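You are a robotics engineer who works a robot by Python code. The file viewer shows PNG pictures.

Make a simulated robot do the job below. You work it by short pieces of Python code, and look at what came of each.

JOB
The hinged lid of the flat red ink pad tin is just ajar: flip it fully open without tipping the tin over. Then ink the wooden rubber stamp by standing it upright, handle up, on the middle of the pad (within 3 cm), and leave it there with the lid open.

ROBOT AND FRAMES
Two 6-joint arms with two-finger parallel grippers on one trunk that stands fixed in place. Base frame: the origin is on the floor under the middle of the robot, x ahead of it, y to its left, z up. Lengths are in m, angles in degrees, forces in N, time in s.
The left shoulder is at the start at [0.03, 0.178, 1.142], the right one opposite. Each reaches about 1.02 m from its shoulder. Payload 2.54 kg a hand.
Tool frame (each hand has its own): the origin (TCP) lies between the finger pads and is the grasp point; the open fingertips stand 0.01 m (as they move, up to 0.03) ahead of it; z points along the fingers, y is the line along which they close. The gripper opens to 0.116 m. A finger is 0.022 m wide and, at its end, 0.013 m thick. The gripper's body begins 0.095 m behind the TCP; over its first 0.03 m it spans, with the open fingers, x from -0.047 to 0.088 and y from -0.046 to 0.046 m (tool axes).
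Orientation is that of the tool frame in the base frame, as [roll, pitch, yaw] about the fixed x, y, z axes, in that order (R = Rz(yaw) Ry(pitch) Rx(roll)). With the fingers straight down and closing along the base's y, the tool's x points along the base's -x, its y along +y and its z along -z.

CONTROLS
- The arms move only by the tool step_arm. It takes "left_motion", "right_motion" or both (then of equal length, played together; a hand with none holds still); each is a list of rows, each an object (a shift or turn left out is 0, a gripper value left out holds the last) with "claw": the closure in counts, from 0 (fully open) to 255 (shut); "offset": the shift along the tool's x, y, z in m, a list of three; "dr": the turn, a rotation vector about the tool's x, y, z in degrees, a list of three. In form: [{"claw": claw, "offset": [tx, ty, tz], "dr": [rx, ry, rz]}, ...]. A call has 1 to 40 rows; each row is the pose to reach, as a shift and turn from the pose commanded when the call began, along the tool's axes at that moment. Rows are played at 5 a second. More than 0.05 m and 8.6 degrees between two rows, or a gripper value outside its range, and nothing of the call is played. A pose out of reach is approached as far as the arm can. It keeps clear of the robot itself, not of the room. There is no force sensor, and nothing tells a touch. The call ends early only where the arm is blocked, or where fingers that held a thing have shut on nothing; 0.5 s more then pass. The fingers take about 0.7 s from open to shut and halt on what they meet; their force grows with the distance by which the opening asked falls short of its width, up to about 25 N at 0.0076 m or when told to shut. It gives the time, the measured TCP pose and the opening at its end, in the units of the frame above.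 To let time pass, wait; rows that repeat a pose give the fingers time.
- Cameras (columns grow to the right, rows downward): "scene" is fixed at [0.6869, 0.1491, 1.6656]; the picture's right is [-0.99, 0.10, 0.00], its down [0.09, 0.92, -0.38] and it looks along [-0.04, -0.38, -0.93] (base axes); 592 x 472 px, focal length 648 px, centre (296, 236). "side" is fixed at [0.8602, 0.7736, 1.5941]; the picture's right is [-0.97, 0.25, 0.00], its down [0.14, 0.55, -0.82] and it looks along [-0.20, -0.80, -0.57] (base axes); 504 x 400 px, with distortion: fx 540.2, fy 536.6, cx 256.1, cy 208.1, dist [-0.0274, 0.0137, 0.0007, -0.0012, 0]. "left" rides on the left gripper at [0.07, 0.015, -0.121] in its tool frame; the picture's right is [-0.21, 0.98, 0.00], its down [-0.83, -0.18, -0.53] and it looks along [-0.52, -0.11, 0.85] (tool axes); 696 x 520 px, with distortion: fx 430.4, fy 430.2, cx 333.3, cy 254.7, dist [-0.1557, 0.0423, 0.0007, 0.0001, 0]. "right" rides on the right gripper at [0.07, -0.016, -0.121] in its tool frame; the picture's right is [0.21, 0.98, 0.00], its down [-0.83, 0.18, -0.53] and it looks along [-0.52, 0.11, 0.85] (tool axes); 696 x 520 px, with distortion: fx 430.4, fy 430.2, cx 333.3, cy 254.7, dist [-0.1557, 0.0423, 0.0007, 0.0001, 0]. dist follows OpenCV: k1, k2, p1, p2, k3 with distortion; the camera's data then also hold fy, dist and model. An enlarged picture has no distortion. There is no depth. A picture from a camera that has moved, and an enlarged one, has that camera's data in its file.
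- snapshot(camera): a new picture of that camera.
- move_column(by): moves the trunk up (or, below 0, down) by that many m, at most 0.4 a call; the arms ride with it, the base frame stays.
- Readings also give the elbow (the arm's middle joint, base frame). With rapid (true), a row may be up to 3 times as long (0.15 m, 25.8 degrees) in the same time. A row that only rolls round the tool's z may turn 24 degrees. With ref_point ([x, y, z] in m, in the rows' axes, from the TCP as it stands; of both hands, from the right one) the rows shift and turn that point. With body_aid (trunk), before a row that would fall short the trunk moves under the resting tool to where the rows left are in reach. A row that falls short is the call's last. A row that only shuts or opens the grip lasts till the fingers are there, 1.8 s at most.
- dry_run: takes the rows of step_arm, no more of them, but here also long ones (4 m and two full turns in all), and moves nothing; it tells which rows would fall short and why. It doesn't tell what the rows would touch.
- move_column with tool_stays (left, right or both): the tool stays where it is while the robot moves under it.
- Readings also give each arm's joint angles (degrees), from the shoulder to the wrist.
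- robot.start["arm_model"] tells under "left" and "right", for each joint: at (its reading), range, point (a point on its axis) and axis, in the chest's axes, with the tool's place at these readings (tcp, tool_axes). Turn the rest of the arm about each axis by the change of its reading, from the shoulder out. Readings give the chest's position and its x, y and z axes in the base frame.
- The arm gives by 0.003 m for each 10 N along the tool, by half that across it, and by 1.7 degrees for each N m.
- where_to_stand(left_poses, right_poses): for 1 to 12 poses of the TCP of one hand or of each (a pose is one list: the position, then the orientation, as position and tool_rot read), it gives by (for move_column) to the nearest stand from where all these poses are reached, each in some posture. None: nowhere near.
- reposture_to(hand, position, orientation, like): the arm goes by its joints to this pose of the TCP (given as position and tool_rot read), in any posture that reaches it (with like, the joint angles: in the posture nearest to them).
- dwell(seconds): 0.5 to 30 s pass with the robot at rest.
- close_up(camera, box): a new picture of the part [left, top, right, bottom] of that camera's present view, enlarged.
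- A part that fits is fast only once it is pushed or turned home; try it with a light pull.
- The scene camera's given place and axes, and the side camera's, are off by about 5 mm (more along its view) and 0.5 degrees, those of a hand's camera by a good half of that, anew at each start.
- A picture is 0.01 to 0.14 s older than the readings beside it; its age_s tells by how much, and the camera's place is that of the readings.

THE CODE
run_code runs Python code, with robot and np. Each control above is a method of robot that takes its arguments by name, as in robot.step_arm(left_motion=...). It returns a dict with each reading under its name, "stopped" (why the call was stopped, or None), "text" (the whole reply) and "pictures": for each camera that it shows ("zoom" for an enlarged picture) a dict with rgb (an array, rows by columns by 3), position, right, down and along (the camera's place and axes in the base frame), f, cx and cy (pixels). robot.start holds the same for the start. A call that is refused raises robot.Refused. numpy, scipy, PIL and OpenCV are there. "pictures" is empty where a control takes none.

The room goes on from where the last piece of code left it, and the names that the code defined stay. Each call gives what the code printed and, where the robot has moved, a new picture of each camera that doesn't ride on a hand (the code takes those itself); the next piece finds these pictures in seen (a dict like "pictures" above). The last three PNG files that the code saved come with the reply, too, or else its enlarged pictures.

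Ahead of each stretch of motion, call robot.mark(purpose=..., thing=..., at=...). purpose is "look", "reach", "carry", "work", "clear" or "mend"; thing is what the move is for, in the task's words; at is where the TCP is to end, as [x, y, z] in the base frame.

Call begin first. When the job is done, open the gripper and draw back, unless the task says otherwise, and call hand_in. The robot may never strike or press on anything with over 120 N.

Request:
begin()

```text
The code runs in /workdir/runs/start0.
clock: 0.0
left_position: [0.4822, 0.0775, 1.0511]
left_tool_rot: [-180.0, -0.2, -179.9]
left_grip_width: 0.1161
left_joint angles: [-12.5, 14.9, 0.0, 124.3, 0.0, 89.9, 12.5]
left_elbow: [0.1203, 0.1578, 1.4837]
right_position: [0.4132, -0.2599, 1.0235]
right_tool_rot: [-180.0, -0.1, -179.9]
right_grip_width: 0.1162
right_joint angles: [12.1, 7.8, 0.0, 132.8, 0.0, 89.9, -12.1]
right_elbow: [0.0771, -0.1886, 1.4918]
trunk travel left (down, up): [-0.19, 0.35]
chest position: [0.0026, -0.0012, 1.1403]
chest axes: [[1.0, -0.0002, -0.0023], [0.0002, 1.0, 0.0004], [0.0023, -0.0004, 1.0]]
at 0 s; pictures: scene, side
```

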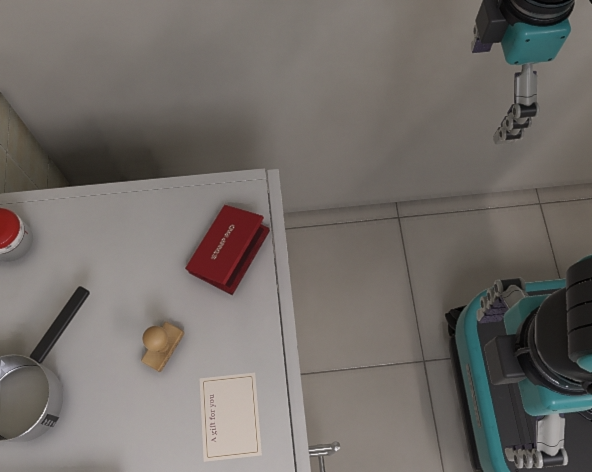

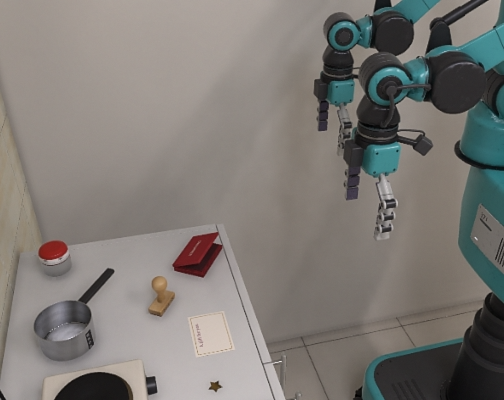

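```python
import json, cv2
from PIL import Image
print(robot.start.keys())
print(robot.start['arm_model'])
for c,p in robot.start['pictures'].items():
    print(c,{k:v for k,v in p.items() if k!='rgb'})
a=robot.close_up(camera='scene',box=[170,190,290,310]); A=a['pictures']['zoom']
b=robot.close_up(camera='side',box=[155,215,240,295]); B=b['pictures']['zoom']
print({k:v for k,v in A.items() if k!='rgb'},A['rgb'].shape)
print({k:v for k,v in B.items() if k!='rgb'},B['rgb'].shape)
Image.fromarray(A['rgb']).save('a.png');Image.fromarray(B['rgb']).save('b.png')
```

```text
dict_keys(['stopped', 'text', 'clock', 'left_position', 'left_tool_rot', 'left_grip_width', 'left_joint angles', 'left_elbow', 'right_position', 'right_tool_rot', 'right_grip_width', 'right_joint angles', 'right_elbow', 'trunk travel left (down, up)', 'chest position', 'chest axes', 'pictures', 'arm_model'])
{'left': {'at': [-12.54, 14.89, 0.0, 124.35, -0.02, 89.92, 12.52], 'range': [[-129.0, 129.0], [-52.0, 84.0], [0.0, 0.0], [28.0, 167.0], [-164.0, 164.0], [-115.0, 115.0], [-172.0, 172.0]], 'point': [[0.0278, 0.1786, -0.1624], [0.0274, 0.1786, 0.0013], [0.0537, 0.1728, 0.1039], [0.1153, 0.1591, 0.3432], [0.3787, 0.1005, 0.1597], [0.4764, 0.0788, 0.16], [0.4766, 0.0788, 0.095]], 'axis': [[-0.0023, 0.0004, 1.0], [0.0, 0.0, 0.0], [0.0, 0.0, 0.0], [0.0, 0.0, 0.0], [-0.9762, 0.2171, -0.0023], [0.2171, 0.9762, 0.0004], [-0.0037, 0.0004, 1.0]], 'slides': [False, False, False, False, False, False, False], 'tcp': [0.4773, 0.0787, -0.085], 'tool_axes': [[-1.0, 0.0002, -0.0037], [0.0002, 1.0, -0.0004], [0.0037, -0.0004, -1.0]]}, 'right': {'at': [12.07, 7.81, 0.0, 132.79, 0.01, 89.93, -12.06], 'range': [[-129.0, 129.0], [-52.0, 84.0], [0.0, 0.0], [28.0, 167.0], [-164.0, 164.0], [-115.0, 115.0], [-172.0, 172.0]], 'point':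 [[0.0278, -0.1777, -0.1623], [0.0274, -0.1776, 0.0015], [0.0412, -0.1806, 0.1066], [0.0736, -0.1875, 0.3519], [0.3083, -0.2377, 0.1307], [0.4061, -0.2586, 0.1309], [0.4063, -0.2586, 0.0659]], 'axis': [[0.0023, -0.0004, -1.0], [0.0, 0.0, 0.0], [0.0, 0.0, 0.0], [0.0, 0.0, 0.0], [0.9779, -0.2091, 0.0023], [0.2091, 0.9779, 0.0002], [0.0036, -0.0005, -1.0]], 'slides': [False, False, False, False, False, False, False], 'tcp': [0.407, -0.2587, -0.1141], 'tool_axes': [[-1.0, 0.0002, -0.0036], [0.0002, 1.0, -0.0005], [0.0036, -0.0005, -1.0]]}}
scene {'position': array([0.6869, 0.1491, 1.6656]), 'right': array([-0.9947,  0.1024,  0.    ]), 'down': array([ 0.0948,  0.9209, -0.3781]), 'along': array([-0.0387, -0.3761, -0.9258]), 'f': 648.4, 'cx': 296.0, 'cy': 236.0, 'age_s': 0.027}
right {'position': array([ 0.3415, -0.2755,  1.1428]), 'right': array([-2.136e-01,  9.769e-01,  8.000e-04]), 'down': array([0.8272, 0.1804, 0.5322]), 'along': array([ 0.5199,  0.1144, -0.8466]), 'f': 430.4, 'cx': 333.3, 'cy': 254.7, 'fy': 430.2, 'dist': array([-1.557e-01,  4.230e-02,  7.000e-04,  1.000e-04,  0.000e+00]), 'model': 'radial', 'age_s': 0.056}
left {'position': array([0.4124, 0.094 , 1.1735]), 'right': array([ 2.151e-01,  9.766e-01, -9.000e-04]), 'down': array([ 0.8268, -0.1817,  0.5324]), 'along': array([ 0.5198, -0.1153, -0.8465]), 'f': 430.4, 'cx': 333.3, 'cy': 254.7, 'fy': 430.2, 'dist': array([-1.557e-01,  4.230e-02,  7.000e-04,  1.000e-04,  0.000e+00]), 'model': 'radial', 'age_s': 0.025}
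side {'position': array([0.8602, 0.7736, 1.5941]), 'right': array([-0.9695,  0.2452,  0.    ]), 'down': array([ 0.1395,  0.5515, -0.8224]), 'along': array([-0.2016, -0.7973, -0.5689]), 'f': 540.2, 'cx': 256.1, 'cy': 208.1, 'fy': 536.6, 'dist': array([-0.0274,  0.0137,  0.0007, -0.0012,  0.    ]), 'model': 'radial', 'age_s': 0.044}
{'position': array([0.6869, 0.1491, 1.6656]), 'right': array([-0.9947,  0.1024,  0.    ]), 'down': array([ 0.0948,  0.9209, -0.3781]), 'along': array([-0.0387, -0.3761, -0.9258]), 'f': 2550.4, 'cx': 555.6, 'cy': 180.9, 'age_s': 0.027} (472, 592, 3)
{'position': array([0.8602, 0.7736, 1.5941]), 'right': array([-0.9695,  0.2452,  0.    ]), 'down': array([ 0.1395,  0.5515, -0.8224]), 'along': array([-0.2016, -0.7973, -0.5689]), 'f': 2652.0, 'cx': 539.6, 'cy': -34.2, 'age_s': 0.044} (396, 504, 3)
at 0 s; pictures: a.png, b.png
```

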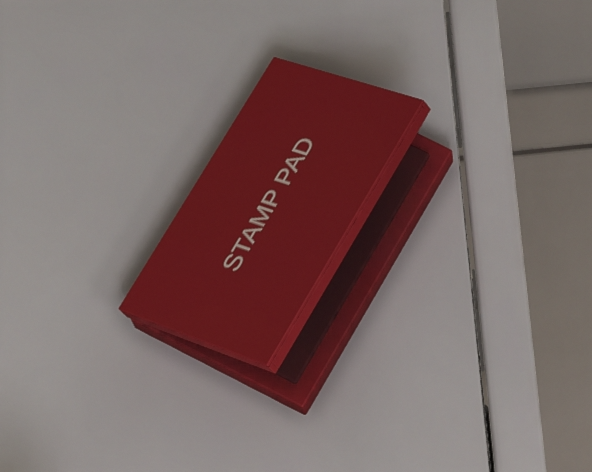

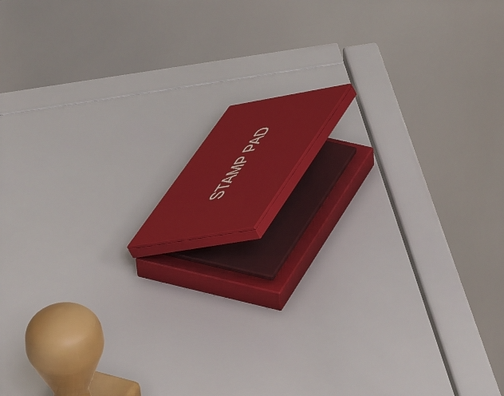

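```python
L0=robot.snapshot(camera='left')['pictures']['left'];R0=robot.snapshot(camera='right')['pictures']['right']
Image.fromarray(L0['rgb']).save('a.png');Image.fromarray(R0['rgb']).save('b.png')
SA=robot.close_up(camera='scene',box=[120,310,210,382])['pictures']['zoom']
SB=robot.close_up(camera='side',box=[120,262,205,330])['pictures']['zoom']
im=np.zeros((472,592+504,3),np.uint8); im[:SA['rgb'].shape[0],:SA['rgb'].shape[1]]=SA['rgb']; im[:SB['rgb'].shape[0],592:592+SB['rgb'].shape[1]]=SB['rgb']
Image.fromarray(im).save('c.png')
print(SA['rgb'].shape,SB['rgb'].shape)
```

```text
(472, 592, 3) (396, 504, 3)
at 0 s; pictures: a.png, b.png, c.png
```

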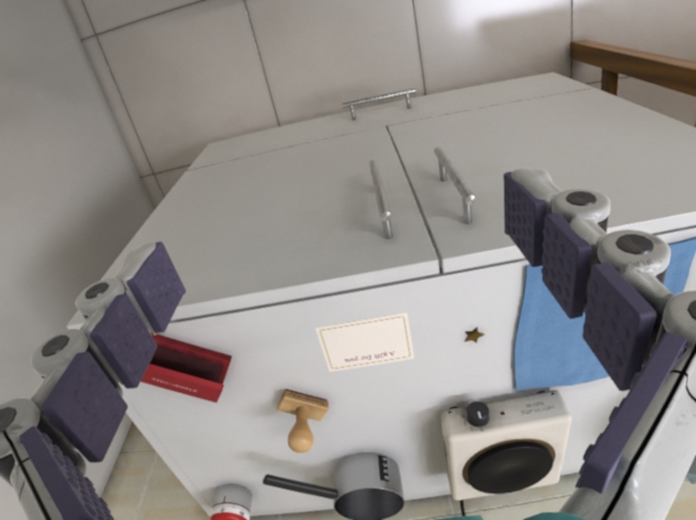

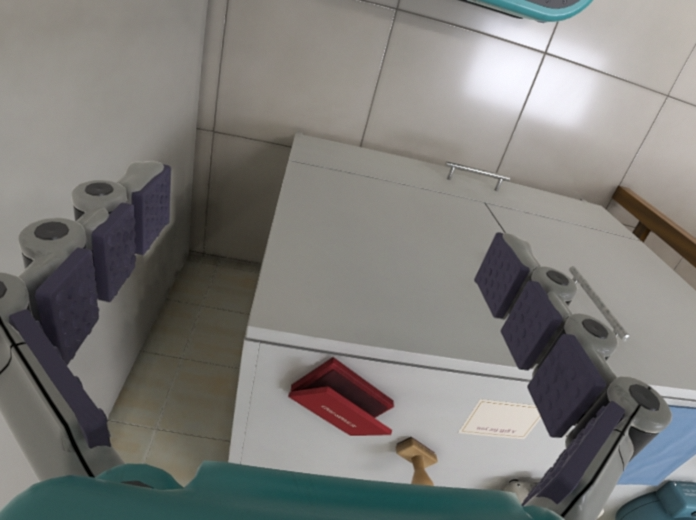

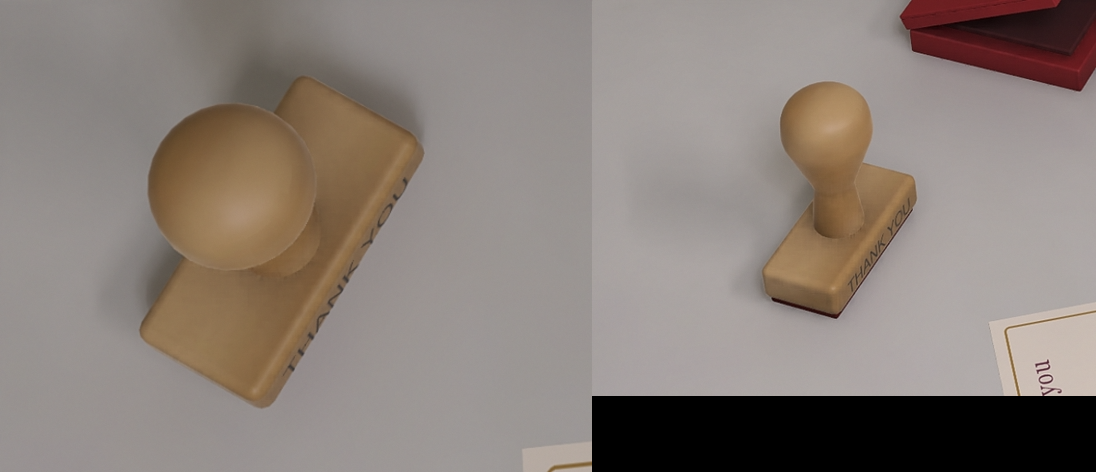

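```python
def ray(p,u,v):
    if 'dist' in p and p['dist'] is not None:
        K=np.array([[p['f'],0,p['cx']],[0,p.get('fy',p['f']),p['cy']],[0,0,1]])
        x,y=cv2.undistortPoints(np.array([[[u,v]]],float),K,np.array(p['dist'],float))[0,0]
    else:
        x=(u-p['cx'])/p['f'];y=(v-p['cy'])/p.get('fy',p['f'])
    d=np.array(p['along'])+x*np.array(p['right'])+y*np.array(p['down'])
    return np.array(p['position']),d/np.linalg.norm(d)
def tri(*obs):
    M=np.zeros((3,3));b=np.zeros(3);rs=[]
    for p,u,v in obs:
        o,d=ray(p,u,v);P=np.eye(3)-np.outer(d,d);M+=P;b+=P@o;rs.append((o,P))
    X=np.linalg.solve(M,b)
    return X,[round(float(np.linalg.norm(P@(X-o))),4) for o,P in rs]
def proj(p,X):
    X=np.atleast_2d(X)-p['position']
    c=np.stack([X@p['right'],X@p['down'],X@p['along']],1)
    K=np.array([[p['f'],0,p['cx']],[0,p.get('fy',p['f']),p['cy']],[0,0,1]])
    return cv2.projectPoints(c,np.zeros(3),np.zeros(3),K,np.array(p.get('dist',np.zeros(5)),float))[0][:,0]
def onz(p,u,v,z):
    o,d=ray(p,u,v);return o+d*(z-o[2])/d[2]
np.set_printoptions(precision=4,suppress=True)
pts={'lid hinge far(-y) top':((275,57),(230,106)),'lid hinge near top':((118.5,308),(127,247)),'lid free far top':((425,100),(350,84)),'lid free near top':((267,364),(255,228)),'lid free near low':((275,373),(260,238)),'lid free far low':((431,109),(356,94)),
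'base front near top':((305,408),(279,296)),'base front near bot':((306,414),(281,310)),'base front far top':((452,150),(373,148)),'base back near bot':((134,327),(138,276))}
for k,(p,q) in pts.items(): print(k,*tri((A,*p),(B,*q)))
RZ=robot.close_up(camera='right',box=[275,345,415,450])['pictures']['zoom']
LZ=robot.close_up(camera='left',box=[120,315,260,420])['pictures']['zoom']
LS=robot.close_up(camera='left',box=[245,375,365,465])['pictures']['zoom']
Image.fromarray(RZ['rgb']).save('a.png');Image.fromarray(LZ['rgb']).save('b.png');Image.fromarray(LS['rgb']).save('c.png')
```

```text
lid hinge far(-y) top [ 0.7524 -0.2667  0.7938] [0.002, 0.002]
lid hinge near top [ 0.8146 -0.1721  0.7947] [0.0019, 0.0019]
lid free far top [ 0.6977 -0.2294  0.8248] [0.0024, 0.0024]
lid free near top [ 0.7596 -0.1349  0.8254] [0.0017, 0.0017]
lid free near low [ 0.7577 -0.133   0.8207] [0.0019, 0.0019]
lid free far low [ 0.6956 -0.2279  0.8195] [0.0021, 0.0021]
base front near top [ 0.751  -0.13    0.7874] [0.0024, 0.0024]
base front near bot [ 0.751  -0.1303  0.7787] [0.002, 0.002]
base front far top [ 0.6893 -0.2244  0.788 ] [0.002, 0.002]
base back near bot [ 0.8114 -0.1702  0.7781] [0.0017, 0.0017]
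at 0 s; pictures: a.png, b.png, c.png
```

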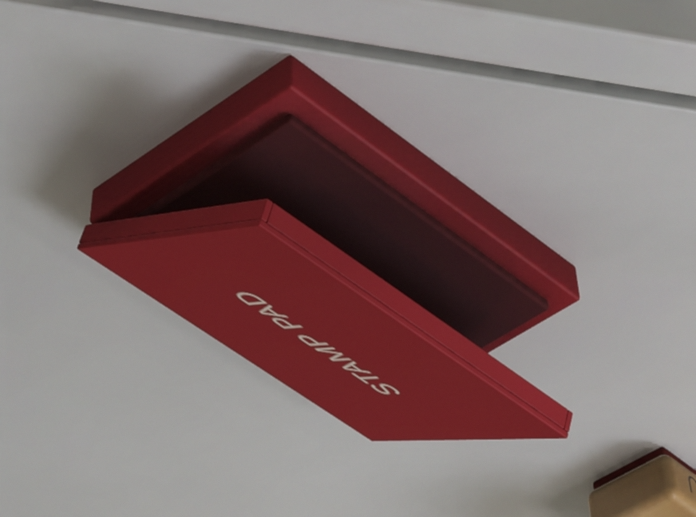

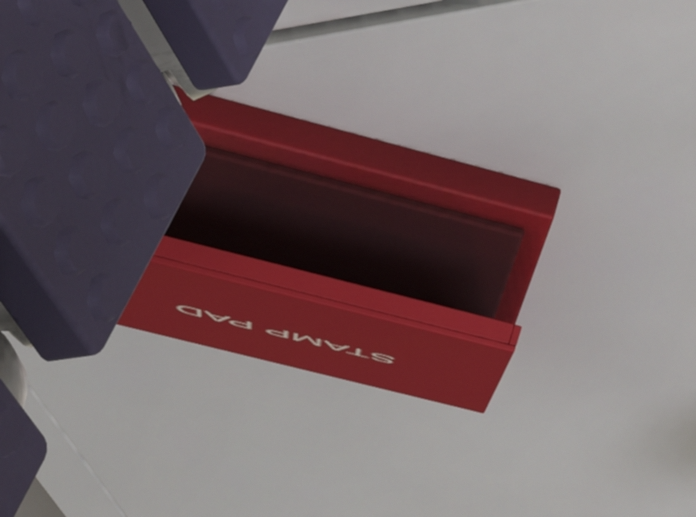

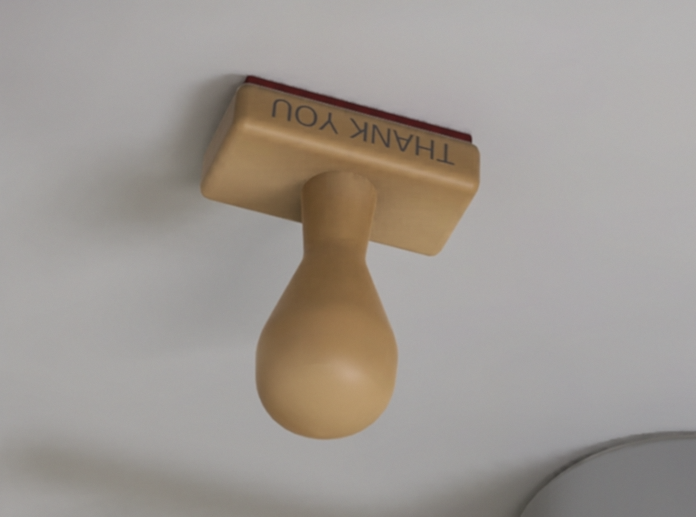

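```python
obs={
'lid hinge far top':[(A,275,57),(B,230,106),(RZ,78,246)],
'lid hinge near top':[(A,118.5,308),(B,127,247),(RZ,372,440),(LZ,484,412)],
'lid free far top':[(A,425,100),(B,350,84),(RZ,264,226)],
'lid free near top':[(A,267,364),(B,255,228),(RZ,567,437),(LZ,515,349)],
'lid free near low':[(A,275,373),(B,260,238),(RZ,572,412),(LZ,521,326)],
'lid free far low':[(A,431,109),(B,356,94),(RZ,268,200)],
'base front near top':[(A,305,408),(B,279,296),(RZ,579,298),(LZ,553,216)],
'base front near bot':[(A,306,414),(B,281,310),(RZ,575,268),(LZ,560,189)],
'base front far top':[(A,452,150),(B,373,148),(RZ,292,87)],
'base back near bot':[(A,134,327),(B,138,276)],
'knob':[(SA,232,186),(SB,826-592,127),(LS,326,369)],
'rubber near front':[(SB,836-592,318),(LS,472,135)],
}
for k,o in obs.items():
    print(k,*tri(*o))
    if len(o)==4: print('    hands only',*tri(*o[2:]))
print('base far front bot',onz(RZ,291,55,0.778),'base far back bot',onz(RZ,93,191,0.778))
from scipy.spatial.transform import Rotation as Rot
print(robot.start['text'])
```

```text
lid hinge far top [ 0.7516 -0.2477  0.8118] [0.0093, 0.0052, 0.0076]
lid hinge near top [ 0.8141 -0.1542  0.8143] [0.0106, 0.0043, 0.0068, 0.0073]
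    hands only [ 0.817  -0.1503  0.8125] [0.0058, 0.0058]
lid free far top [ 0.698  -0.2111  0.8426] [0.0092, 0.0058, 0.0075]
lid free near top [ 0.7604 -0.1184  0.8437] [0.0102, 0.004, 0.0062, 0.0071]
    hands only [ 0.7633 -0.1144  0.8417] [0.0052, 0.0052]
lid free near low [ 0.7584 -0.1172  0.8382] [0.0099, 0.004, 0.0064, 0.007]
    hands only [ 0.761  -0.1132  0.8363] [0.0054, 0.0054]
lid free far low [ 0.6959 -0.2104  0.8368] [0.0088, 0.0055, 0.0072]
base front near top [ 0.7521 -0.1131  0.8076] [0.0106, 0.0048, 0.0058, 0.0071]
    hands only [ 0.7551 -0.1093  0.8058] [0.0051, 0.0051]
base front near bot [ 0.7519 -0.1134  0.7986] [0.0106, 0.0043, 0.0061, 0.007]
    hands only [ 0.7548 -0.1093  0.7964] [0.0051, 0.0051]
base front far top [ 0.6899 -0.2062  0.8069] [0.0091, 0.0056, 0.0072]
base back near bot [ 0.8114 -0.1702  0.7781] [0.0017, 0.0017]
knob [ 0.8491 -0.0486  0.8628] [0.01, 0.0056, 0.0065]
rubber near front [ 0.8578 -0.012   0.8026] [0.0012, 0.0012]
base far front bot [ 0.7053 -0.1957  0.778 ] base far back bot [ 0.7662 -0.2368  0.778 ]
clock: 0.0
left_position: [0.4822, 0.0775, 1.0511]
left_tool_rot: [-180.0, -0.2, -179.9]
left_grip_width: 0.1161
left_joint angles: [-12.5, 14.9, 0.0, 124.3, 0.0, 89.9, 12.5]
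left_elbow: [0.1203, 0.1578, 1.4837]
right_position: [0.4132, -0.2599, 1.0235]
right_tool_rot: [-180.0, -0.1, -179.9]
right_grip_width: 0.1162
right_joint angles: [12.1, 7.8, 0.0, 132.8, 0.0, 89.9, -12.1]
right_elbow: [0.0771, -0.1886, 1.4918]
trunk travel left (down, up): [-0.19, 0.35]
chest position: [0.0026, -0.0012, 1.1403]
chest axes: [[1.0, -0.0002, -0.0023], [0.0002, 1.0, 0.0004], [0.0023, -0.0004, 1.0]]
at 0 s; pictures: none, as the robot has not moved
```

```python
def zoom(cam,box): return robot.close_up(camera=cam,box=box)['pictures']['zoom']
def save(name,*ps):
    h=max(p['rgb'].shape[0] for p in ps);w=sum(p['rgb'].shape[1] for p in ps)
    im=np.zeros((h,w,3),np.uint8);x=0
    for p in ps:
        r=p['rgb'];im[:r.shape[0],x:x+r.shape[1]]=r;x+=r.shape[1]
    Image.fromarray(im).save(name)
CA=zoom('scene',[170,365,298,467]);CB=zoom('side',[170,300,255,367]);CL=zoom('left',[305,298,425,388]);CR=zoom('right',[440,375,560,465])
save('a.png',CA,CB);save('b.png',CL,CR)
KR=zoom('right',[215,295,335,385])
save('c.png',KR)
```

```text
at 0 s; pictures: a.png, b.png, c.png
```

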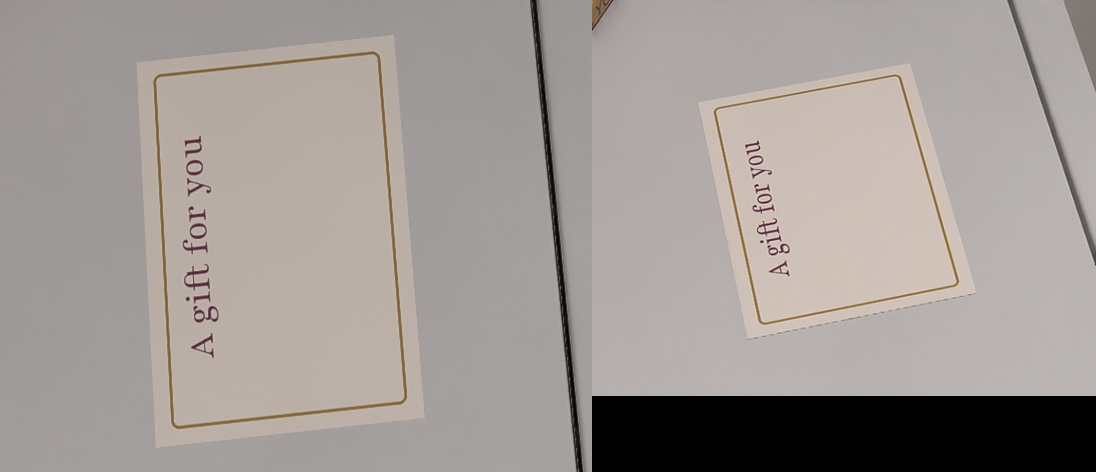

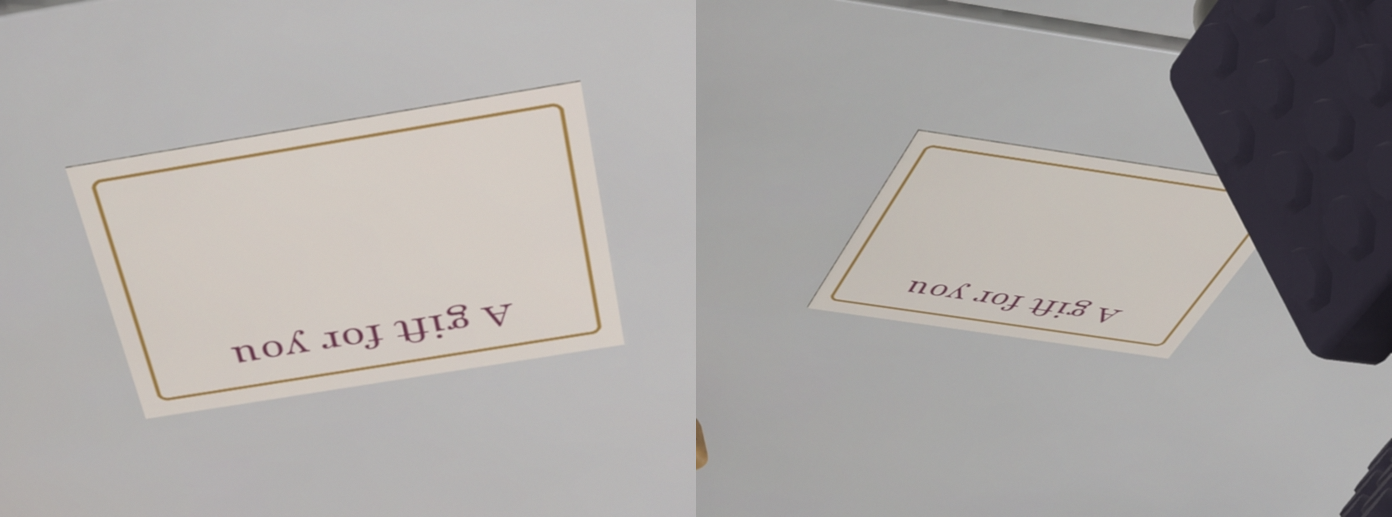

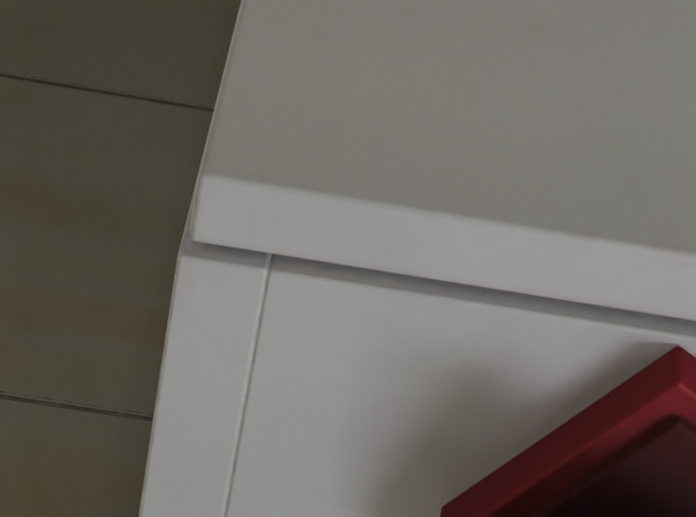

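```python
from scipy.optimize import least_squares
for p in (A,SA,CA):p['cam']='scene'
for p in (B,SB,CB):p['cam']='side'
for p in (LZ,LS,CL):p['cam']='left'
for p in (RZ,CR,KR):p['cam']='right'
obs.update({
'card0':[(CA,136.5,62),(CB,698.5-592,102),(CL,147,418),(CR,808-696,307)],
'card1':[(CA,394,35.5),(CB,910-592,63.5),(CL,66,167.5),(CR,918-696,130)],
'card2':[(CA,424.5,417.5),(CB,976-592,293),(CL,580,81.5)],
'card3':[(CA,156.5,447),(CB,748-592,338.5),(CL,624,345),(CR,1170-696,358.5)],
})
def corr(p,c):
    M=np.stack([p['right'],p['down'],p['along']],1)
    M2=M@Rot.from_rotvec(c[3:]).as_matrix()
    q=dict(p);q['position']=p['position']+M@c[:3];q['right'],q['down'],q['along']=M2.T
    return q
cams=['scene','side','left','right']
def BA(obs,extra=None,verbose=True):
    keys=list(obs)
    X0=np.array([tri(*obs[k])[0] for k in keys])
    def res(x):
        C=dict(zip(cams,x[:24].reshape(4,6)));X=dict(zip(keys,x[24:].reshape(-1,3)));r=[]
        for c in cams:
            s=1 if c in('scene','side') else .55
            r+=list(C[c]/(s*np.array([.004,.004,.007,.006,.006,.006])))
        for k in keys:
            for p,u,v in obs[k]:
                q=corr(p,C[p['cam']]);o,d=ray(q,u,v);w=X[k]-o
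                r+=list((w-d*(w@d))/(0.0005 if k!='knob' else 0.001))
        zs=[X['card%d'%i][2] for i in range(4)]+[X['base front near bot'][2]+.0004]
        r+=list((np.array(zs)-np.mean(zs))/0.0004)
        r.append((X['lid free far top'][2]-X['lid free near top'][2])/.0004)
        if extra: r+=extra(X)
        return np.array(r)
    s=least_squares(res,np.r_[np.zeros(24),X0.ravel()],x_scale=0.005)
    C=dict(zip(cams,s.x[:24].reshape(4,6)));X=dict(zip(keys,s.x[24:].reshape(-1,3)))
    sd=np.sqrt(np.diag(np.linalg.inv(s.jac.T@s.jac)))[24:].reshape(-1,3)
    if verbose:
        print('cost',s.cost,len(s.fun))
        for c in cams: print(c,C[c][:3],np.degrees(C[c][3:]))
        for i,k in enumerate(keys): print(k,X[k],sd[i],tri(*[(corr(p,C[p['cam']]),u,v) for p,u,v in obs[k]])[1])
    return C,X
C,X=BA(obs)
```

```text
cost 13.722814251706911 192
scene [-0.0006  0.0045 -0.0017] [-0.6411 -0.1166  0.0976]
side [ 0.0004 -0.0008 -0.0003] [-0.0029  0.1976  0.1358]
left [-0.0011 -0.002   0.0055] [ 0.1885 -0.0635  0.0508]
right [-0.0004  0.0021 -0.0059] [-0.1852  0.0537 -0.0505]
lid hinge far top [ 0.7523 -0.2402  0.8151] [0.0028 0.0021 0.0032] [0.0002, 0.0002, 0.0001]
lid hinge near top [ 0.8132 -0.1491  0.8156] [0.0029 0.0019 0.0031] [0.0002, 0.0001, 0.0002, 0.0001]
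lid free far top [ 0.6992 -0.2037  0.8453] [0.0025 0.002  0.003 ] [0.0004, 0.0005, 0.0004]
lid free near top [ 0.7597 -0.1132  0.8451] [0.0027 0.0018 0.003 ] [0.0002, 0.0003, 0.0002, 0.0002]
lid free near low [ 0.7578 -0.112   0.8395] [0.0027 0.0018 0.003 ] [0.0003, 0.0002, 0.0001, 0.0001]
lid free far low [ 0.6971 -0.2029  0.8396] [0.0026 0.002  0.003 ] [0.0, 0.0001, 0.0001]
base front near top [ 0.7516 -0.1079  0.809 ] [0.0027 0.0018 0.0031] [0.0007, 0.0005, 0.0004, 0.0004]
base front near bot [ 0.7514 -0.1081  0.7998] [0.0027 0.0019 0.0031] [0.0001, 0.0001, 0.0, 0.0]
base front far top [ 0.6912 -0.1986  0.8097] [0.0026 0.002  0.0032] [0.0003, 0.0001, 0.0002]
base back near bot [ 0.8101 -0.1467  0.7998] [0.0029 0.0021 0.0033] [0.0002, 0.0002]
knob [ 0.8475 -0.0439  0.8615] [0.003  0.002  0.0031] [0.0004, 0.0003, 0.0006]
rubber near front [ 0.8535 -0.0137  0.7998] [0.003  0.0019 0.0032] [0.0001, 0.0001]
card0 [0.8024 0.0011 0.8   ] [0.0028 0.0018 0.0031] [0.0001, 0.0002, 0.0003, 0.0002]
card1 [0.7286 0.0012 0.8   ] [0.0025 0.0018 0.0031] [0.0001, 0.0001, 0.0001, 0.0001]
card2 [0.7286 0.1057 0.8001] [0.0025 0.0019 0.0031] [0.0001, 0.0001, 0.0001]
card3 [0.8022 0.1058 0.8002] [0.0028 0.002  0.0031] [0.0001, 0.0002, 0.0001, 0.0002]
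at 0 s; pictures: none, as the robot has not moved
```

```python
from scipy.spatial.transform import Slerp
U=X['lid free near top']-X['lid free far top']+X['lid hinge near top']-X['lid hinge far top'];U[2]=0;U/=np.linalg.norm(U)
W=np.array([U[1],-U[0],0]);Z=np.array([0,0,1.])
ctr=(X['base front far top']+X['base back near bot'])/2;ctr[2]=0.8
H=ctr+0.035*W+0.010*Z
yawW=np.degrees(np.arctan2(W[1],W[0]));print(U,W,ctr,H,yawW)
for k in X: print(k,np.array([(X[k]-H)@W,(X[k]-H)@U,(X[k]-H)@Z]))
def Rtool(yaw,el): # el: degrees below the horizontal
    return Rot.from_euler('z',yaw,degrees=True)*Rot.from_euler('y',-(90-el),degrees=True)*Rot.from_matrix(np.diag([-1.,1,-1]))
state=robot.start
def cur(h='left'): return np.array(state[h+'_position']),Rot.from_euler('xyz',state[h+'_tool_rot'],degrees=True)
def rows(poses,h='left'):
    p0,R0=cur(h);out=[]
    for p,R,c in poses:
        r={'offset':[float(a) for a in R0.inv().apply(p-p0)],'dr':[float(a) for a in (R0.inv()*R).as_rotvec(degrees=True)]}
        if c is not None:r['claw']=int(round(c))
        out.append(r)
    return out
R45=Rtool(yawW,45);print(R45.as_matrix())
test=[(H-0.12*W+0.07*Z,R45,255),(H-0.085*W+0.03*Z,R45,255),(H-0.03*W+0.07*Z,R45,255),(H+0.04*W+0.03*Z,R45,255),(X['knob'],Rtool(yawW,50),255),(ctr+0.08*Z,Rtool(yawW,50),255)]
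print(robot.dry_run(left_motion=rows(test))['text'])
save('a.png',zoom('side',[290,90,480,245]))
sa=corr(SA,C['scene'])
st=[onz(sa,u,v,0.816) for u,v in[(299,72),(423,142),(264,407),(136,334)]]
print(st,np.mean(st,0));d=st[2]-st[1]+st[3]-st[0];print(np.degrees(np.arctan2(d[1],d[0]))-90,np.linalg.norm(d)/2)
print('knob dia',168/SA['f']*((X['knob']-SA['position'])@SA['along']))
s0=corr(robot.start['pictures']['scene'],C['scene']);s1=corr(robot.start['pictures']['side'],C['side'])
print('pan handle end',tri((s0,83,290),(s1,111,270)))
```

```text
[0.5554 0.8316 0.    ] [ 0.8316 -0.5554  0.    ] [ 0.7506 -0.1727  0.8   ] [ 0.7797 -0.1921  0.81  ] -33.741510983194594
lid hinge far top [ 0.0039 -0.0552  0.0051]
lid hinge near top [0.0039 0.0544 0.0056]
lid free far top [-0.0605 -0.0544  0.0353]
lid free near top [-0.0605  0.0545  0.0351]
lid free near low [-0.0628  0.0544  0.0295]
lid free far low [-0.0627 -0.0548  0.0296]
base front near top [-0.0702  0.0544 -0.001 ]
base front near bot [-0.0702  0.0541 -0.0102]
base front far top [-0.07   -0.0546 -0.0003]
base back near bot [ 0.      0.0546 -0.0102]
knob [-0.026   0.1609  0.0515]
rubber near front [-0.0377  0.1893 -0.0102]
card0 [-0.0885  0.1732 -0.01  ]
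card1 [-0.1499  0.1323 -0.01  ]
card2 [-0.2079  0.2192 -0.0099]
card3 [-0.1468  0.2602 -0.0098]
[[-0.588   0.5554  0.588 ]
 [ 0.3928  0.8316 -0.3928]
 [-0.7071  0.     -0.7071]]
every row is in reach
[array([ 0.842 , -0.0769,  0.816 ]), array([ 0.8174, -0.0598,  0.816 ]), array([ 0.851 , -0.0095,  0.816 ]), array([ 0.876 , -0.0267,  0.816 ])] [ 0.8466 -0.0432  0.816 ]
-33.90459325597337 0.06054384890950967
knob dia 0.0320461312333305
pan handle end (array([ 0.9403, -0.1189,  0.8544]), [0.0005, 0.0005])
at 0 s; pictures: scene, side, a.png
```

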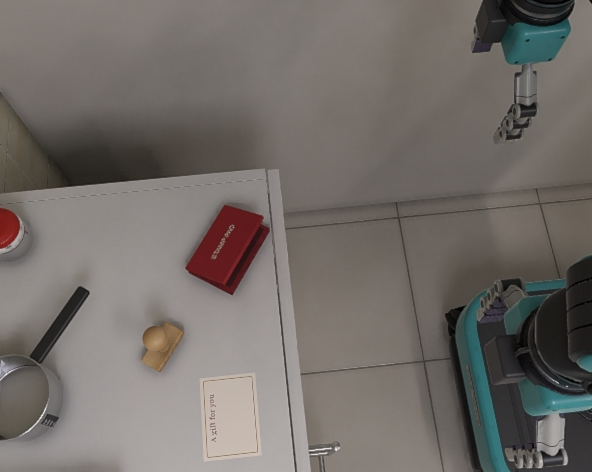

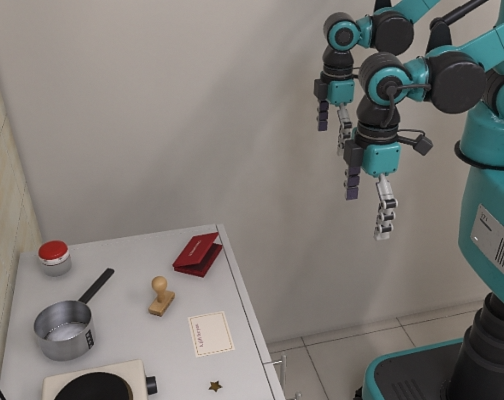

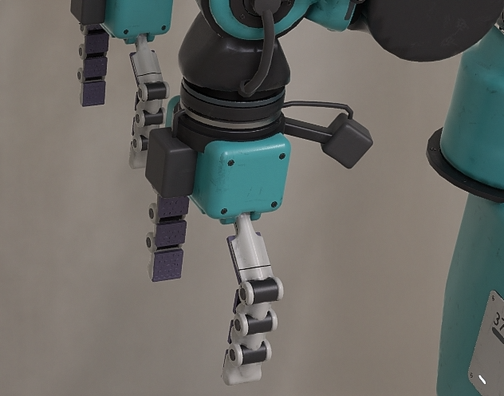

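```python
def ss(t): return t*t*(3-2*t)
def line(p0,R0,p1,R1,n,c0=None,c1=None):
    sl=Slerp([0,1],Rot.concatenate([R0,R1]));o=[]
    for i in range(1,n+1):
        t=ss(i/n);o.append((p0+(p1-p0)*t,sl(t),None if c1 is None else c0+(c1-c0)*min(1,i/(n*0.7))))
    return o
def go(poses):
    global state
    state=robot.step_arm(left_motion=rows(poses))
    print({k:state[k] for k in ('stopped','clock','left_position','left_tool_rot','left_grip_width','left_joint angles','chest position')})
    print('err',np.array(state['left_position'])-poses[-1][0])
P=H-0.115*W+0.05*Z
robot.mark(purpose='reach',thing='lid of the ink pad tin',at=P.tolist())
go(line(*cur(),P,R45,13,0,255))
L1=robot.snapshot(camera='left')['pictures']['left'];L1['cam']='left'
save('a.png',L1)
def zat(cam,Xp,w):
    p=corr(robot.start['pictures'][cam],C[cam]);u,v=proj(p,Xp)[0]
    z=zoom(cam,[int(u-w/2),int(v-w*.4),int(u+w/2),int(v+w*.4)]);z['cam']=cam;return z
A1=zat('scene',H-0.07*W+0.03*Z,120);B1=zat('side',H-0.07*W+0.03*Z,86)
save('b.png',A1,B1)
```

```text
{'stopped': None, 'clock': 4.0, 'left_position': [0.6838, -0.1274, 0.8634], 'left_tool_rot': [179.6, 44.9, 146.0], 'left_grip_width': 0.0001, 'left_joint angles': [-22.4, 57.8, 0.0, 152.7, 11.0, 46.0, -16.0], 'chest position': [0.0028, -0.0012, 1.1406]}
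err [-0.0003  0.0008  0.0034]
at 4 s; pictures: scene, side, a.png, b.png
```

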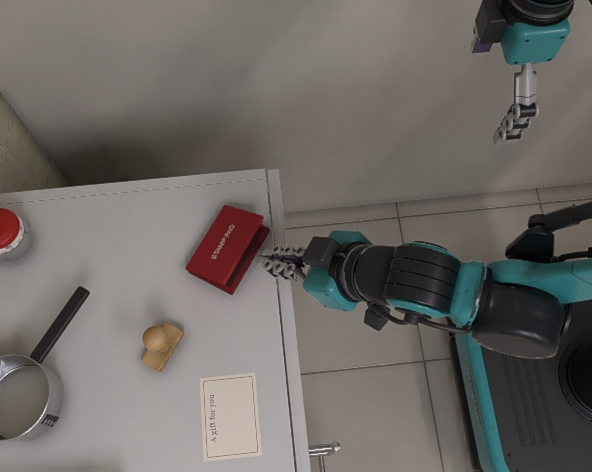

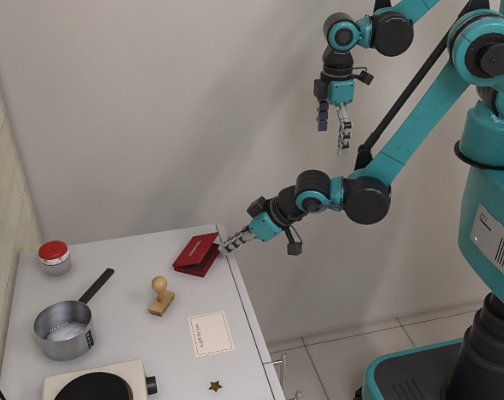

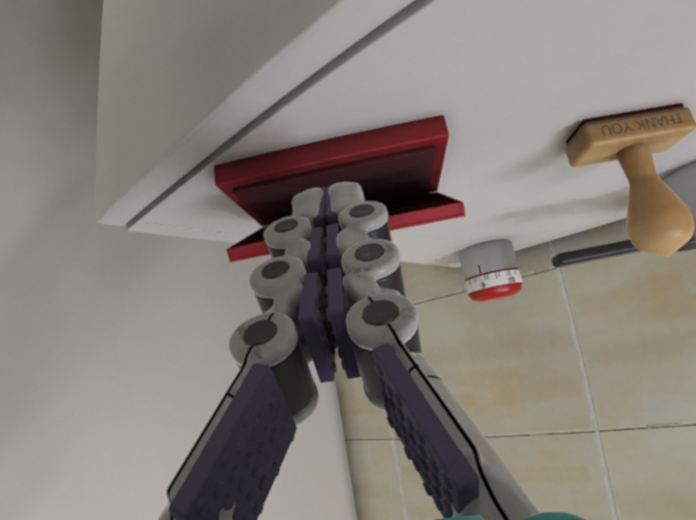

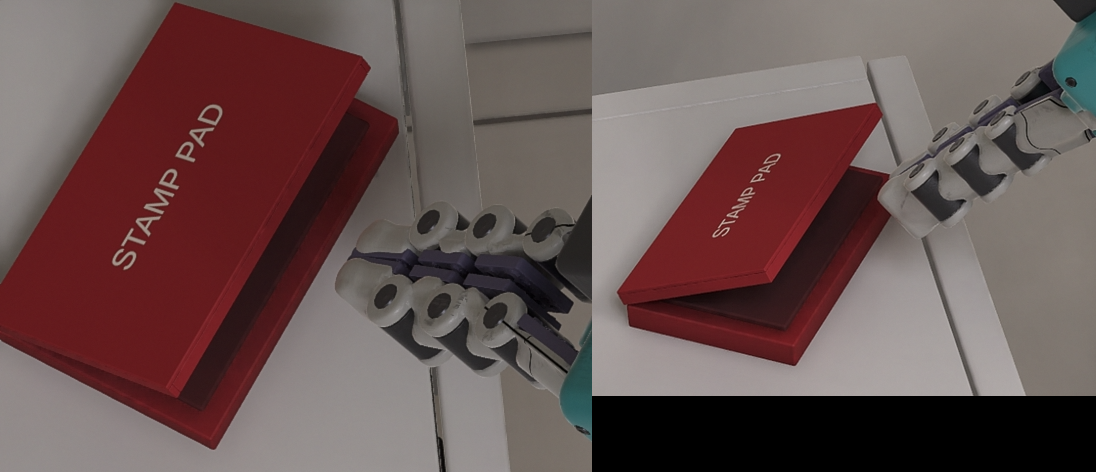

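```python
p,R=cur()
LT=zoom('left',[200,90,480,300]);LT['cam']='left'
LS1=zoom('left',[476,95,696,260]);LS1['cam']='left'
FA=zat('scene',p+R.apply([0,0,0.0]),70);FB=zat('side',p+R.apply([0,0,0.0]),50)
def draw(pic,pts,col=(0,255,0)):
    q=dict(pic);im=pic['rgb'].copy()
    for u,v in proj(corr(pic,C[pic['cam']]),np.array(pts)): cv2.circle(im,(int(round(u)),int(round(v))),2,col,-1)
    q['rgb']=im;return q
tp=[p+R.apply([x,0,z]) for x in(-.011,.011) for z in (0,.01,.02)]
save('a.png',draw(LT,tp+list(X.values())));save('b.png',draw(FA,tp),draw(FB,tp));save('c.png',draw(LS1,list(X.values())))
```

```text
at 4 s; pictures: a.png, b.png, c.png
```

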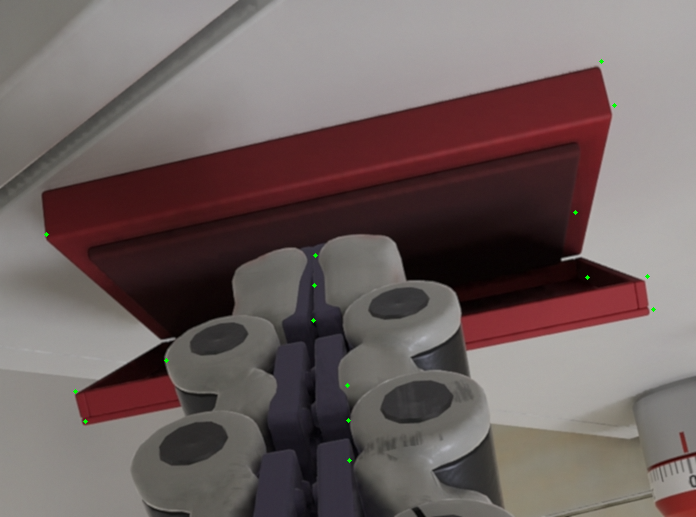

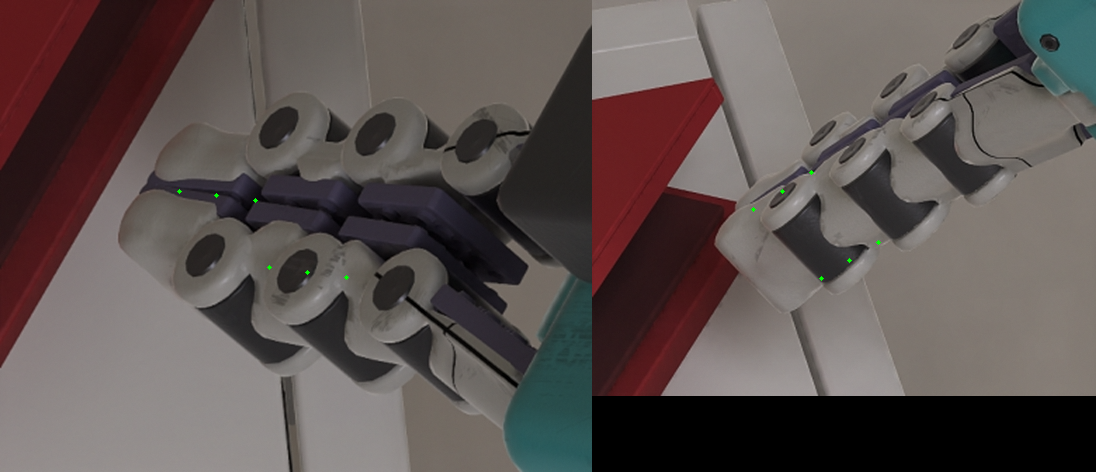

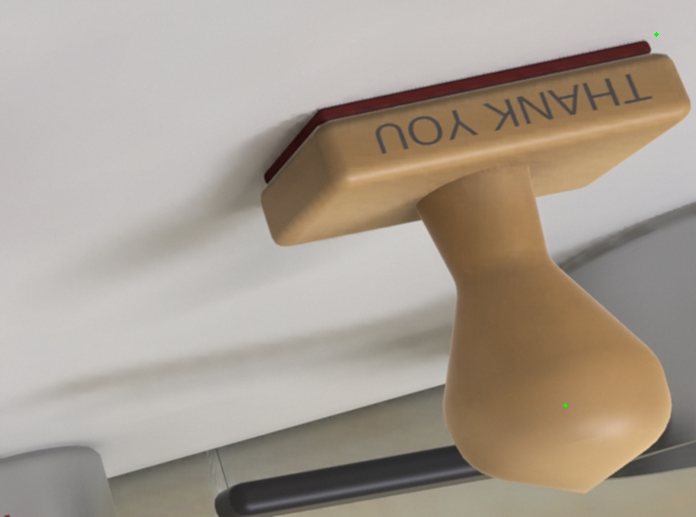

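```python
obs['base front near bot'].append((LT,600,67))
obs['base front near top'].append((LT,612,116))
obs['base front far top'].append((LT,46,235))
obs['lid free near low'].append((LT,644,279))
obs['lid free near top'].append((LT,649,313))
obs['lid free far low'].append((LT,76,393))
obs['lid free far top'].append((LT,84,423))
obs['rubber near front'].append((LS1,648,41))
obs['base front far bot']=[(RZ,291,55),(LT,43,192)]
C,X=BA(obs)
U=X['lid free near top']-X['lid free far top']+X['lid hinge near top']-X['lid hinge far top'];U[2]=0;U/=np.linalg.norm(U)
W=np.array([U[1],-U[0],0]);zt=X['base front near bot'][2]
ctr=(X['base front far top']+X['base back near bot'])/2;ctr[2]=zt
H=ctr+0.035*W+0.010*Z
yawW=np.degrees(np.arctan2(W[1],W[0]));print(ctr,H,yawW)
def loc(x): return np.array([(x-H)@W,(x-H)@U,(x-H)@Z])
for k in X: print(k,loc(X[k]))
def on_tool_plane(pic,u,v,y=0):
    p,R=cur();o,d=ray(corr(pic,C[pic['cam']]),u,v);o=R.inv().apply(o-p);d=R.inv().apply(d)
    return o,d
for pic,u,v,xs in[(FA,140,190,(-.009,-.011)),(LT,314,246,(.009,.011))]:
    o,d=on_tool_plane(pic,u,v)
    for x in xs: print(o+d*(x-o[0])/d[0])
for u,v in[(714-592,243),(785-592,314)]:
    o,d=on_tool_plane(FB,u,v)
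    for y in(.008,.012):print(o+d*(y-o[1])/d[1])
p,R=cur()
for a,b in[((204,254),(780-592,194)),((297,270),(851-592,151)),((392,289),(926-592,104)),((278,130),(821-592,132)),((373,133),(893-592,84))]:
    x,e=tri((corr(FA,C['scene']),*a),(corr(FB,C['side']),*b));print('knuckle',R.inv().apply(x-p),e)
print('pad corner',loc(tri((corr(LT,C['left']),579,150),(corr(RZ,C['right']),548,308),(corr(B,C['side']),274,274))[0]))
```

```text
cost 16.496267955500166 222
scene [-0.0004  0.004  -0.0035] [-0.6305 -0.1129  0.1163]
side [ 0.0007 -0.0012 -0.0018] [0.0084 0.1938 0.1711]
left [-0.0012 -0.0019  0.0039] [ 0.1976 -0.0704  0.0247]
right [-0.0009  0.0017 -0.0071] [-0.2143  0.0615 -0.0425]
lid hinge far top [ 0.7522 -0.2407  0.8157] [0.0013 0.0017 0.0016] [0.0002, 0.0002, 0.0001]
lid hinge near top [ 0.8133 -0.1494  0.8162] [0.0014 0.0017 0.0016] [0.0002, 0.0001, 0.0002, 0.0002]
lid free far top [ 0.699  -0.2042  0.8457] [0.0011 0.0016 0.0014] [0.0004, 0.0005, 0.0005, 0.0003]
lid free near top [ 0.7596 -0.1135  0.8456] [0.0012 0.0016 0.0014] [0.0002, 0.0004, 0.0002, 0.0002, 0.0001]
lid free near low [ 0.7577 -0.1123  0.84  ] [0.0012 0.0016 0.0015] [0.0003, 0.0003, 0.0001, 0.0002, 0.0001]
lid free far low [ 0.697  -0.2033  0.84  ] [0.0011 0.0017 0.0014] [0.0, 0.0002, 0.0001, 0.0001]
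base front near top [ 0.7515 -0.1082  0.8098] [0.0013 0.0016 0.0015] [0.0007, 0.0008, 0.0003, 0.0003, 0.0006]
base front near bot [ 0.7514 -0.1084  0.8003] [0.0013 0.0016 0.0016] [0.0001, 0.0001, 0.0, 0.0001, 0.0002]
base front far top [ 0.691  -0.1991  0.8099] [0.0011 0.0017 0.0015] [0.0003, 0.0001, 0.0003, 0.0004]
base back near bot [ 0.8101 -0.1471  0.8003] [0.0014 0.0019 0.002 ] [0.0002, 0.0002]
knob [ 0.8476 -0.044   0.8622] [0.0016 0.0018 0.0018] [0.0004, 0.0003, 0.0006]
rubber near front [ 0.8536 -0.0139  0.8004] [0.0015 0.0018 0.0016] [0.0002, 0.0002, 0.0001]
card0 [0.8024 0.001  0.8006] [0.0014 0.0017 0.0016] [0.0001, 0.0002, 0.0003, 0.0002]
card1 [0.7285 0.0011 0.8005] [0.0012 0.0017 0.0016] [0.0001, 0.0001, 0.0001, 0.0001]
card2 [0.7285 0.1058 0.8006] [0.0013 0.0018 0.0017] [0.0002, 0.0001, 0.0002]
card3 [0.8022 0.1058 0.8008] [0.0014 0.0018 0.0017] [0.0002, 0.0001, 0.0, 0.0001]
base front far bot [ 0.691  -0.1991  0.8   ] [0.0012 0.0017 0.0016] [0.0002, 0.0002]
[ 0.7505 -0.1731  0.8003] [ 0.7796 -0.1926  0.8103] -33.77036390955919
lid hinge far top [ 0.004  -0.0552  0.0053]
lid hinge near top [0.004  0.0546 0.0058]
lid free far top [-0.0606 -0.0545  0.0354]
lid free near top [-0.0605  0.0546  0.0353]
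lid free near low [-0.0628  0.0546  0.0296]
lid free far low [-0.0627 -0.0549  0.0297]
base front near top [-0.0703  0.0545 -0.0005]
base front near bot [-0.0702  0.0543 -0.01  ]
base front far top [-0.0701 -0.0547 -0.0005]
base back near bot [ 0.0001  0.0547 -0.01  ]
knob [-0.0261  0.1613  0.0518]
rubber near front [-0.0378  0.1897 -0.01  ]
card0 [-0.0886  0.1736 -0.0098]
card1 [-0.1501  0.1325 -0.0099]
card2 [-0.2083  0.2196 -0.0098]
card3 [-0.1471  0.2606 -0.0096]
base front far bot [-0.07   -0.0548 -0.0103]
[-0.009  -0.001   0.0335]
[-0.011   0.      0.0303]
[ 0.009  -0.0009  0.0289]
[ 0.011  -0.0003  0.024 ]
[-0.0123  0.008   0.0277]
[-0.0135  0.012   0.0239]
[0.0105 0.008  0.0273]
[0.0092 0.012  0.0235]
knuckle [-0.0145  0.0117 -0.0002] [0.0001, 0.0001]
knuckle [-0.0141  0.0122 -0.024 ] [0.0001, 0.0001]
knuckle [-0.0144  0.0135 -0.0492] [0.0005, 0.0005]
knuckle [-0.0145 -0.0113 -0.0009] [0.0001, 0.0001]
knuckle [-0.0145 -0.0124 -0.0245] [0.0003, 0.0003]
pad corner [-0.0648  0.0477  0.0034]
at 4 s; pictures: none, as the robot has not moved
```

```python
TIP=np.array([-0.011,0,0.029])
def tippose(s,z,el=45):
    R=Rtool(yawW,el);return (H+s*W+z*Z-R.apply(TIP),R,None)
def arc(a,r=0.055,el=45): return tippose(-r*np.cos(np.radians(a)),r*np.sin(np.radians(a)),el)
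p,R=cur();print(loc(p+R.apply(TIP)))
path=[tippose(*q) for q in[(-.085,.036),(-.080,.030),(-.072,.025),(-.064,.0238),(-.057,.0245),(-.0505,.028)]]+[arc(a) for a in(37,45,53,61,68,73)]
robot.mark(purpose='work',thing='lid of the ink pad tin',at=path[-1][0].tolist())
go(path)
def lidpts(a):
    a=np.radians(a);e=-np.cos(a)*W+np.sin(a)*Z;n=np.sin(a)*W+np.cos(a)*Z
    return [H+0.07*e+k*0.0547*U+t*n for k in(-1,1) for t in(0,0.006)]
base=[X[k] for k in X if k.startswith('base')]
def look(a):
    global A1,B1,L1
    L1=robot.snapshot(camera='left')['pictures']['left'];L1['cam']='left'
    A1=zat('scene',H+0.02*Z,150);B1=zat('side',H+0.02*Z,96)
    save('a.png',draw(L1,base+lidpts(a)));save('b.png',draw(A1,base+lidpts(a)),draw(B1,base+lidpts(a)))
look(68)
```

```text
[-0.0876  0.001   0.0403]
{'stopped': None, 'clock': 6.9, 'left_position': [0.7411, -0.1692, 0.8752], 'left_tool_rot': [-179.6, 45.1, 146.3], 'left_grip_width': 0.0001, 'left_joint angles': [-23.8, 62.2, 0.0, 141.3, 10.1, 45.8, -14.2], 'chest position': [0.003, -0.0013, 1.1406]}
err [-0.0016 -0.0013 -0.0005]
at 7 s; pictures: scene, side, a.png, b.png
```

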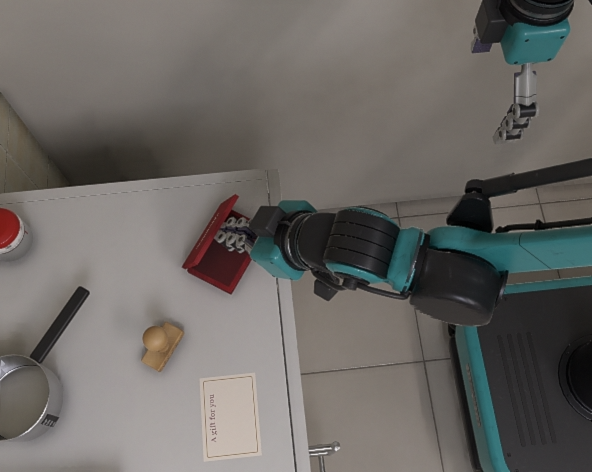

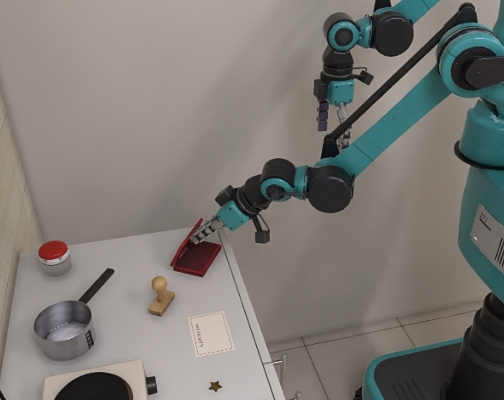

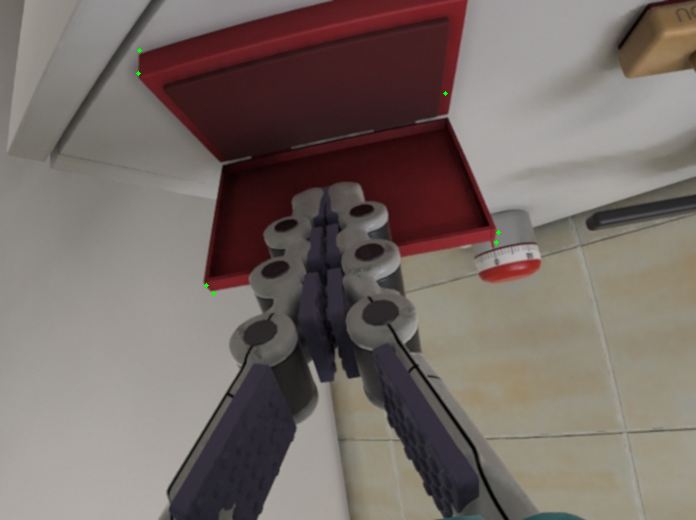

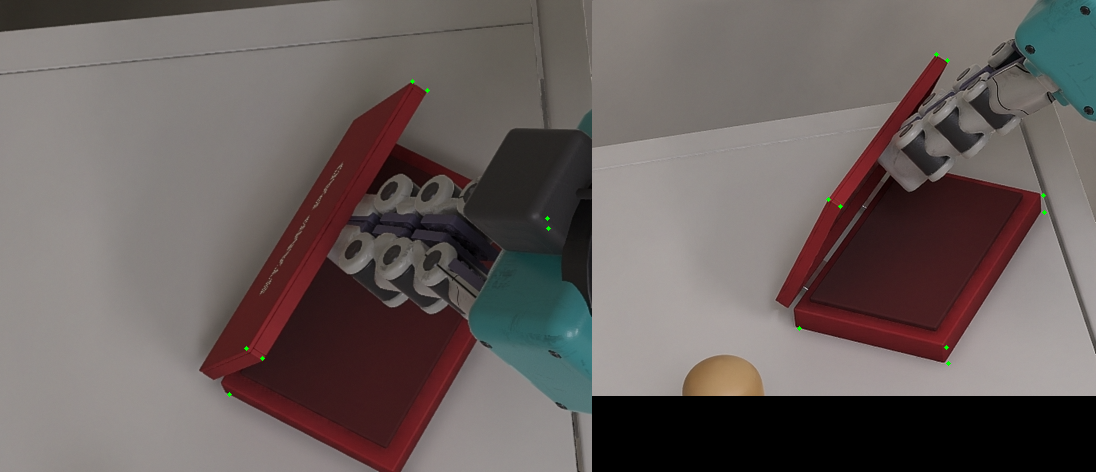

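```python
H=H+0.002*W
path=[arc(a) for a in(77,84,92,100,107,112)]
robot.mark(purpose='work',thing='lid of the ink pad tin',at=path[-1][0].tolist())
go(path);look(107)
```

```text
{'stopped': None, 'clock': 8.6, 'left_position': [0.7754, -0.189, 0.8736], 'left_tool_rot': [-179.7, 45.1, 146.3], 'left_grip_width': 0.0001, 'left_joint angles': [-24.2, 66.8, 0.0, 134.7, 9.8, 45.7, -13.7], 'chest position': [0.0032, -0.0014, 1.1406]}
err [ 0.0005  0.0004 -0.0005]
at 9 s; pictures: scene, side, a.png, b.png
```

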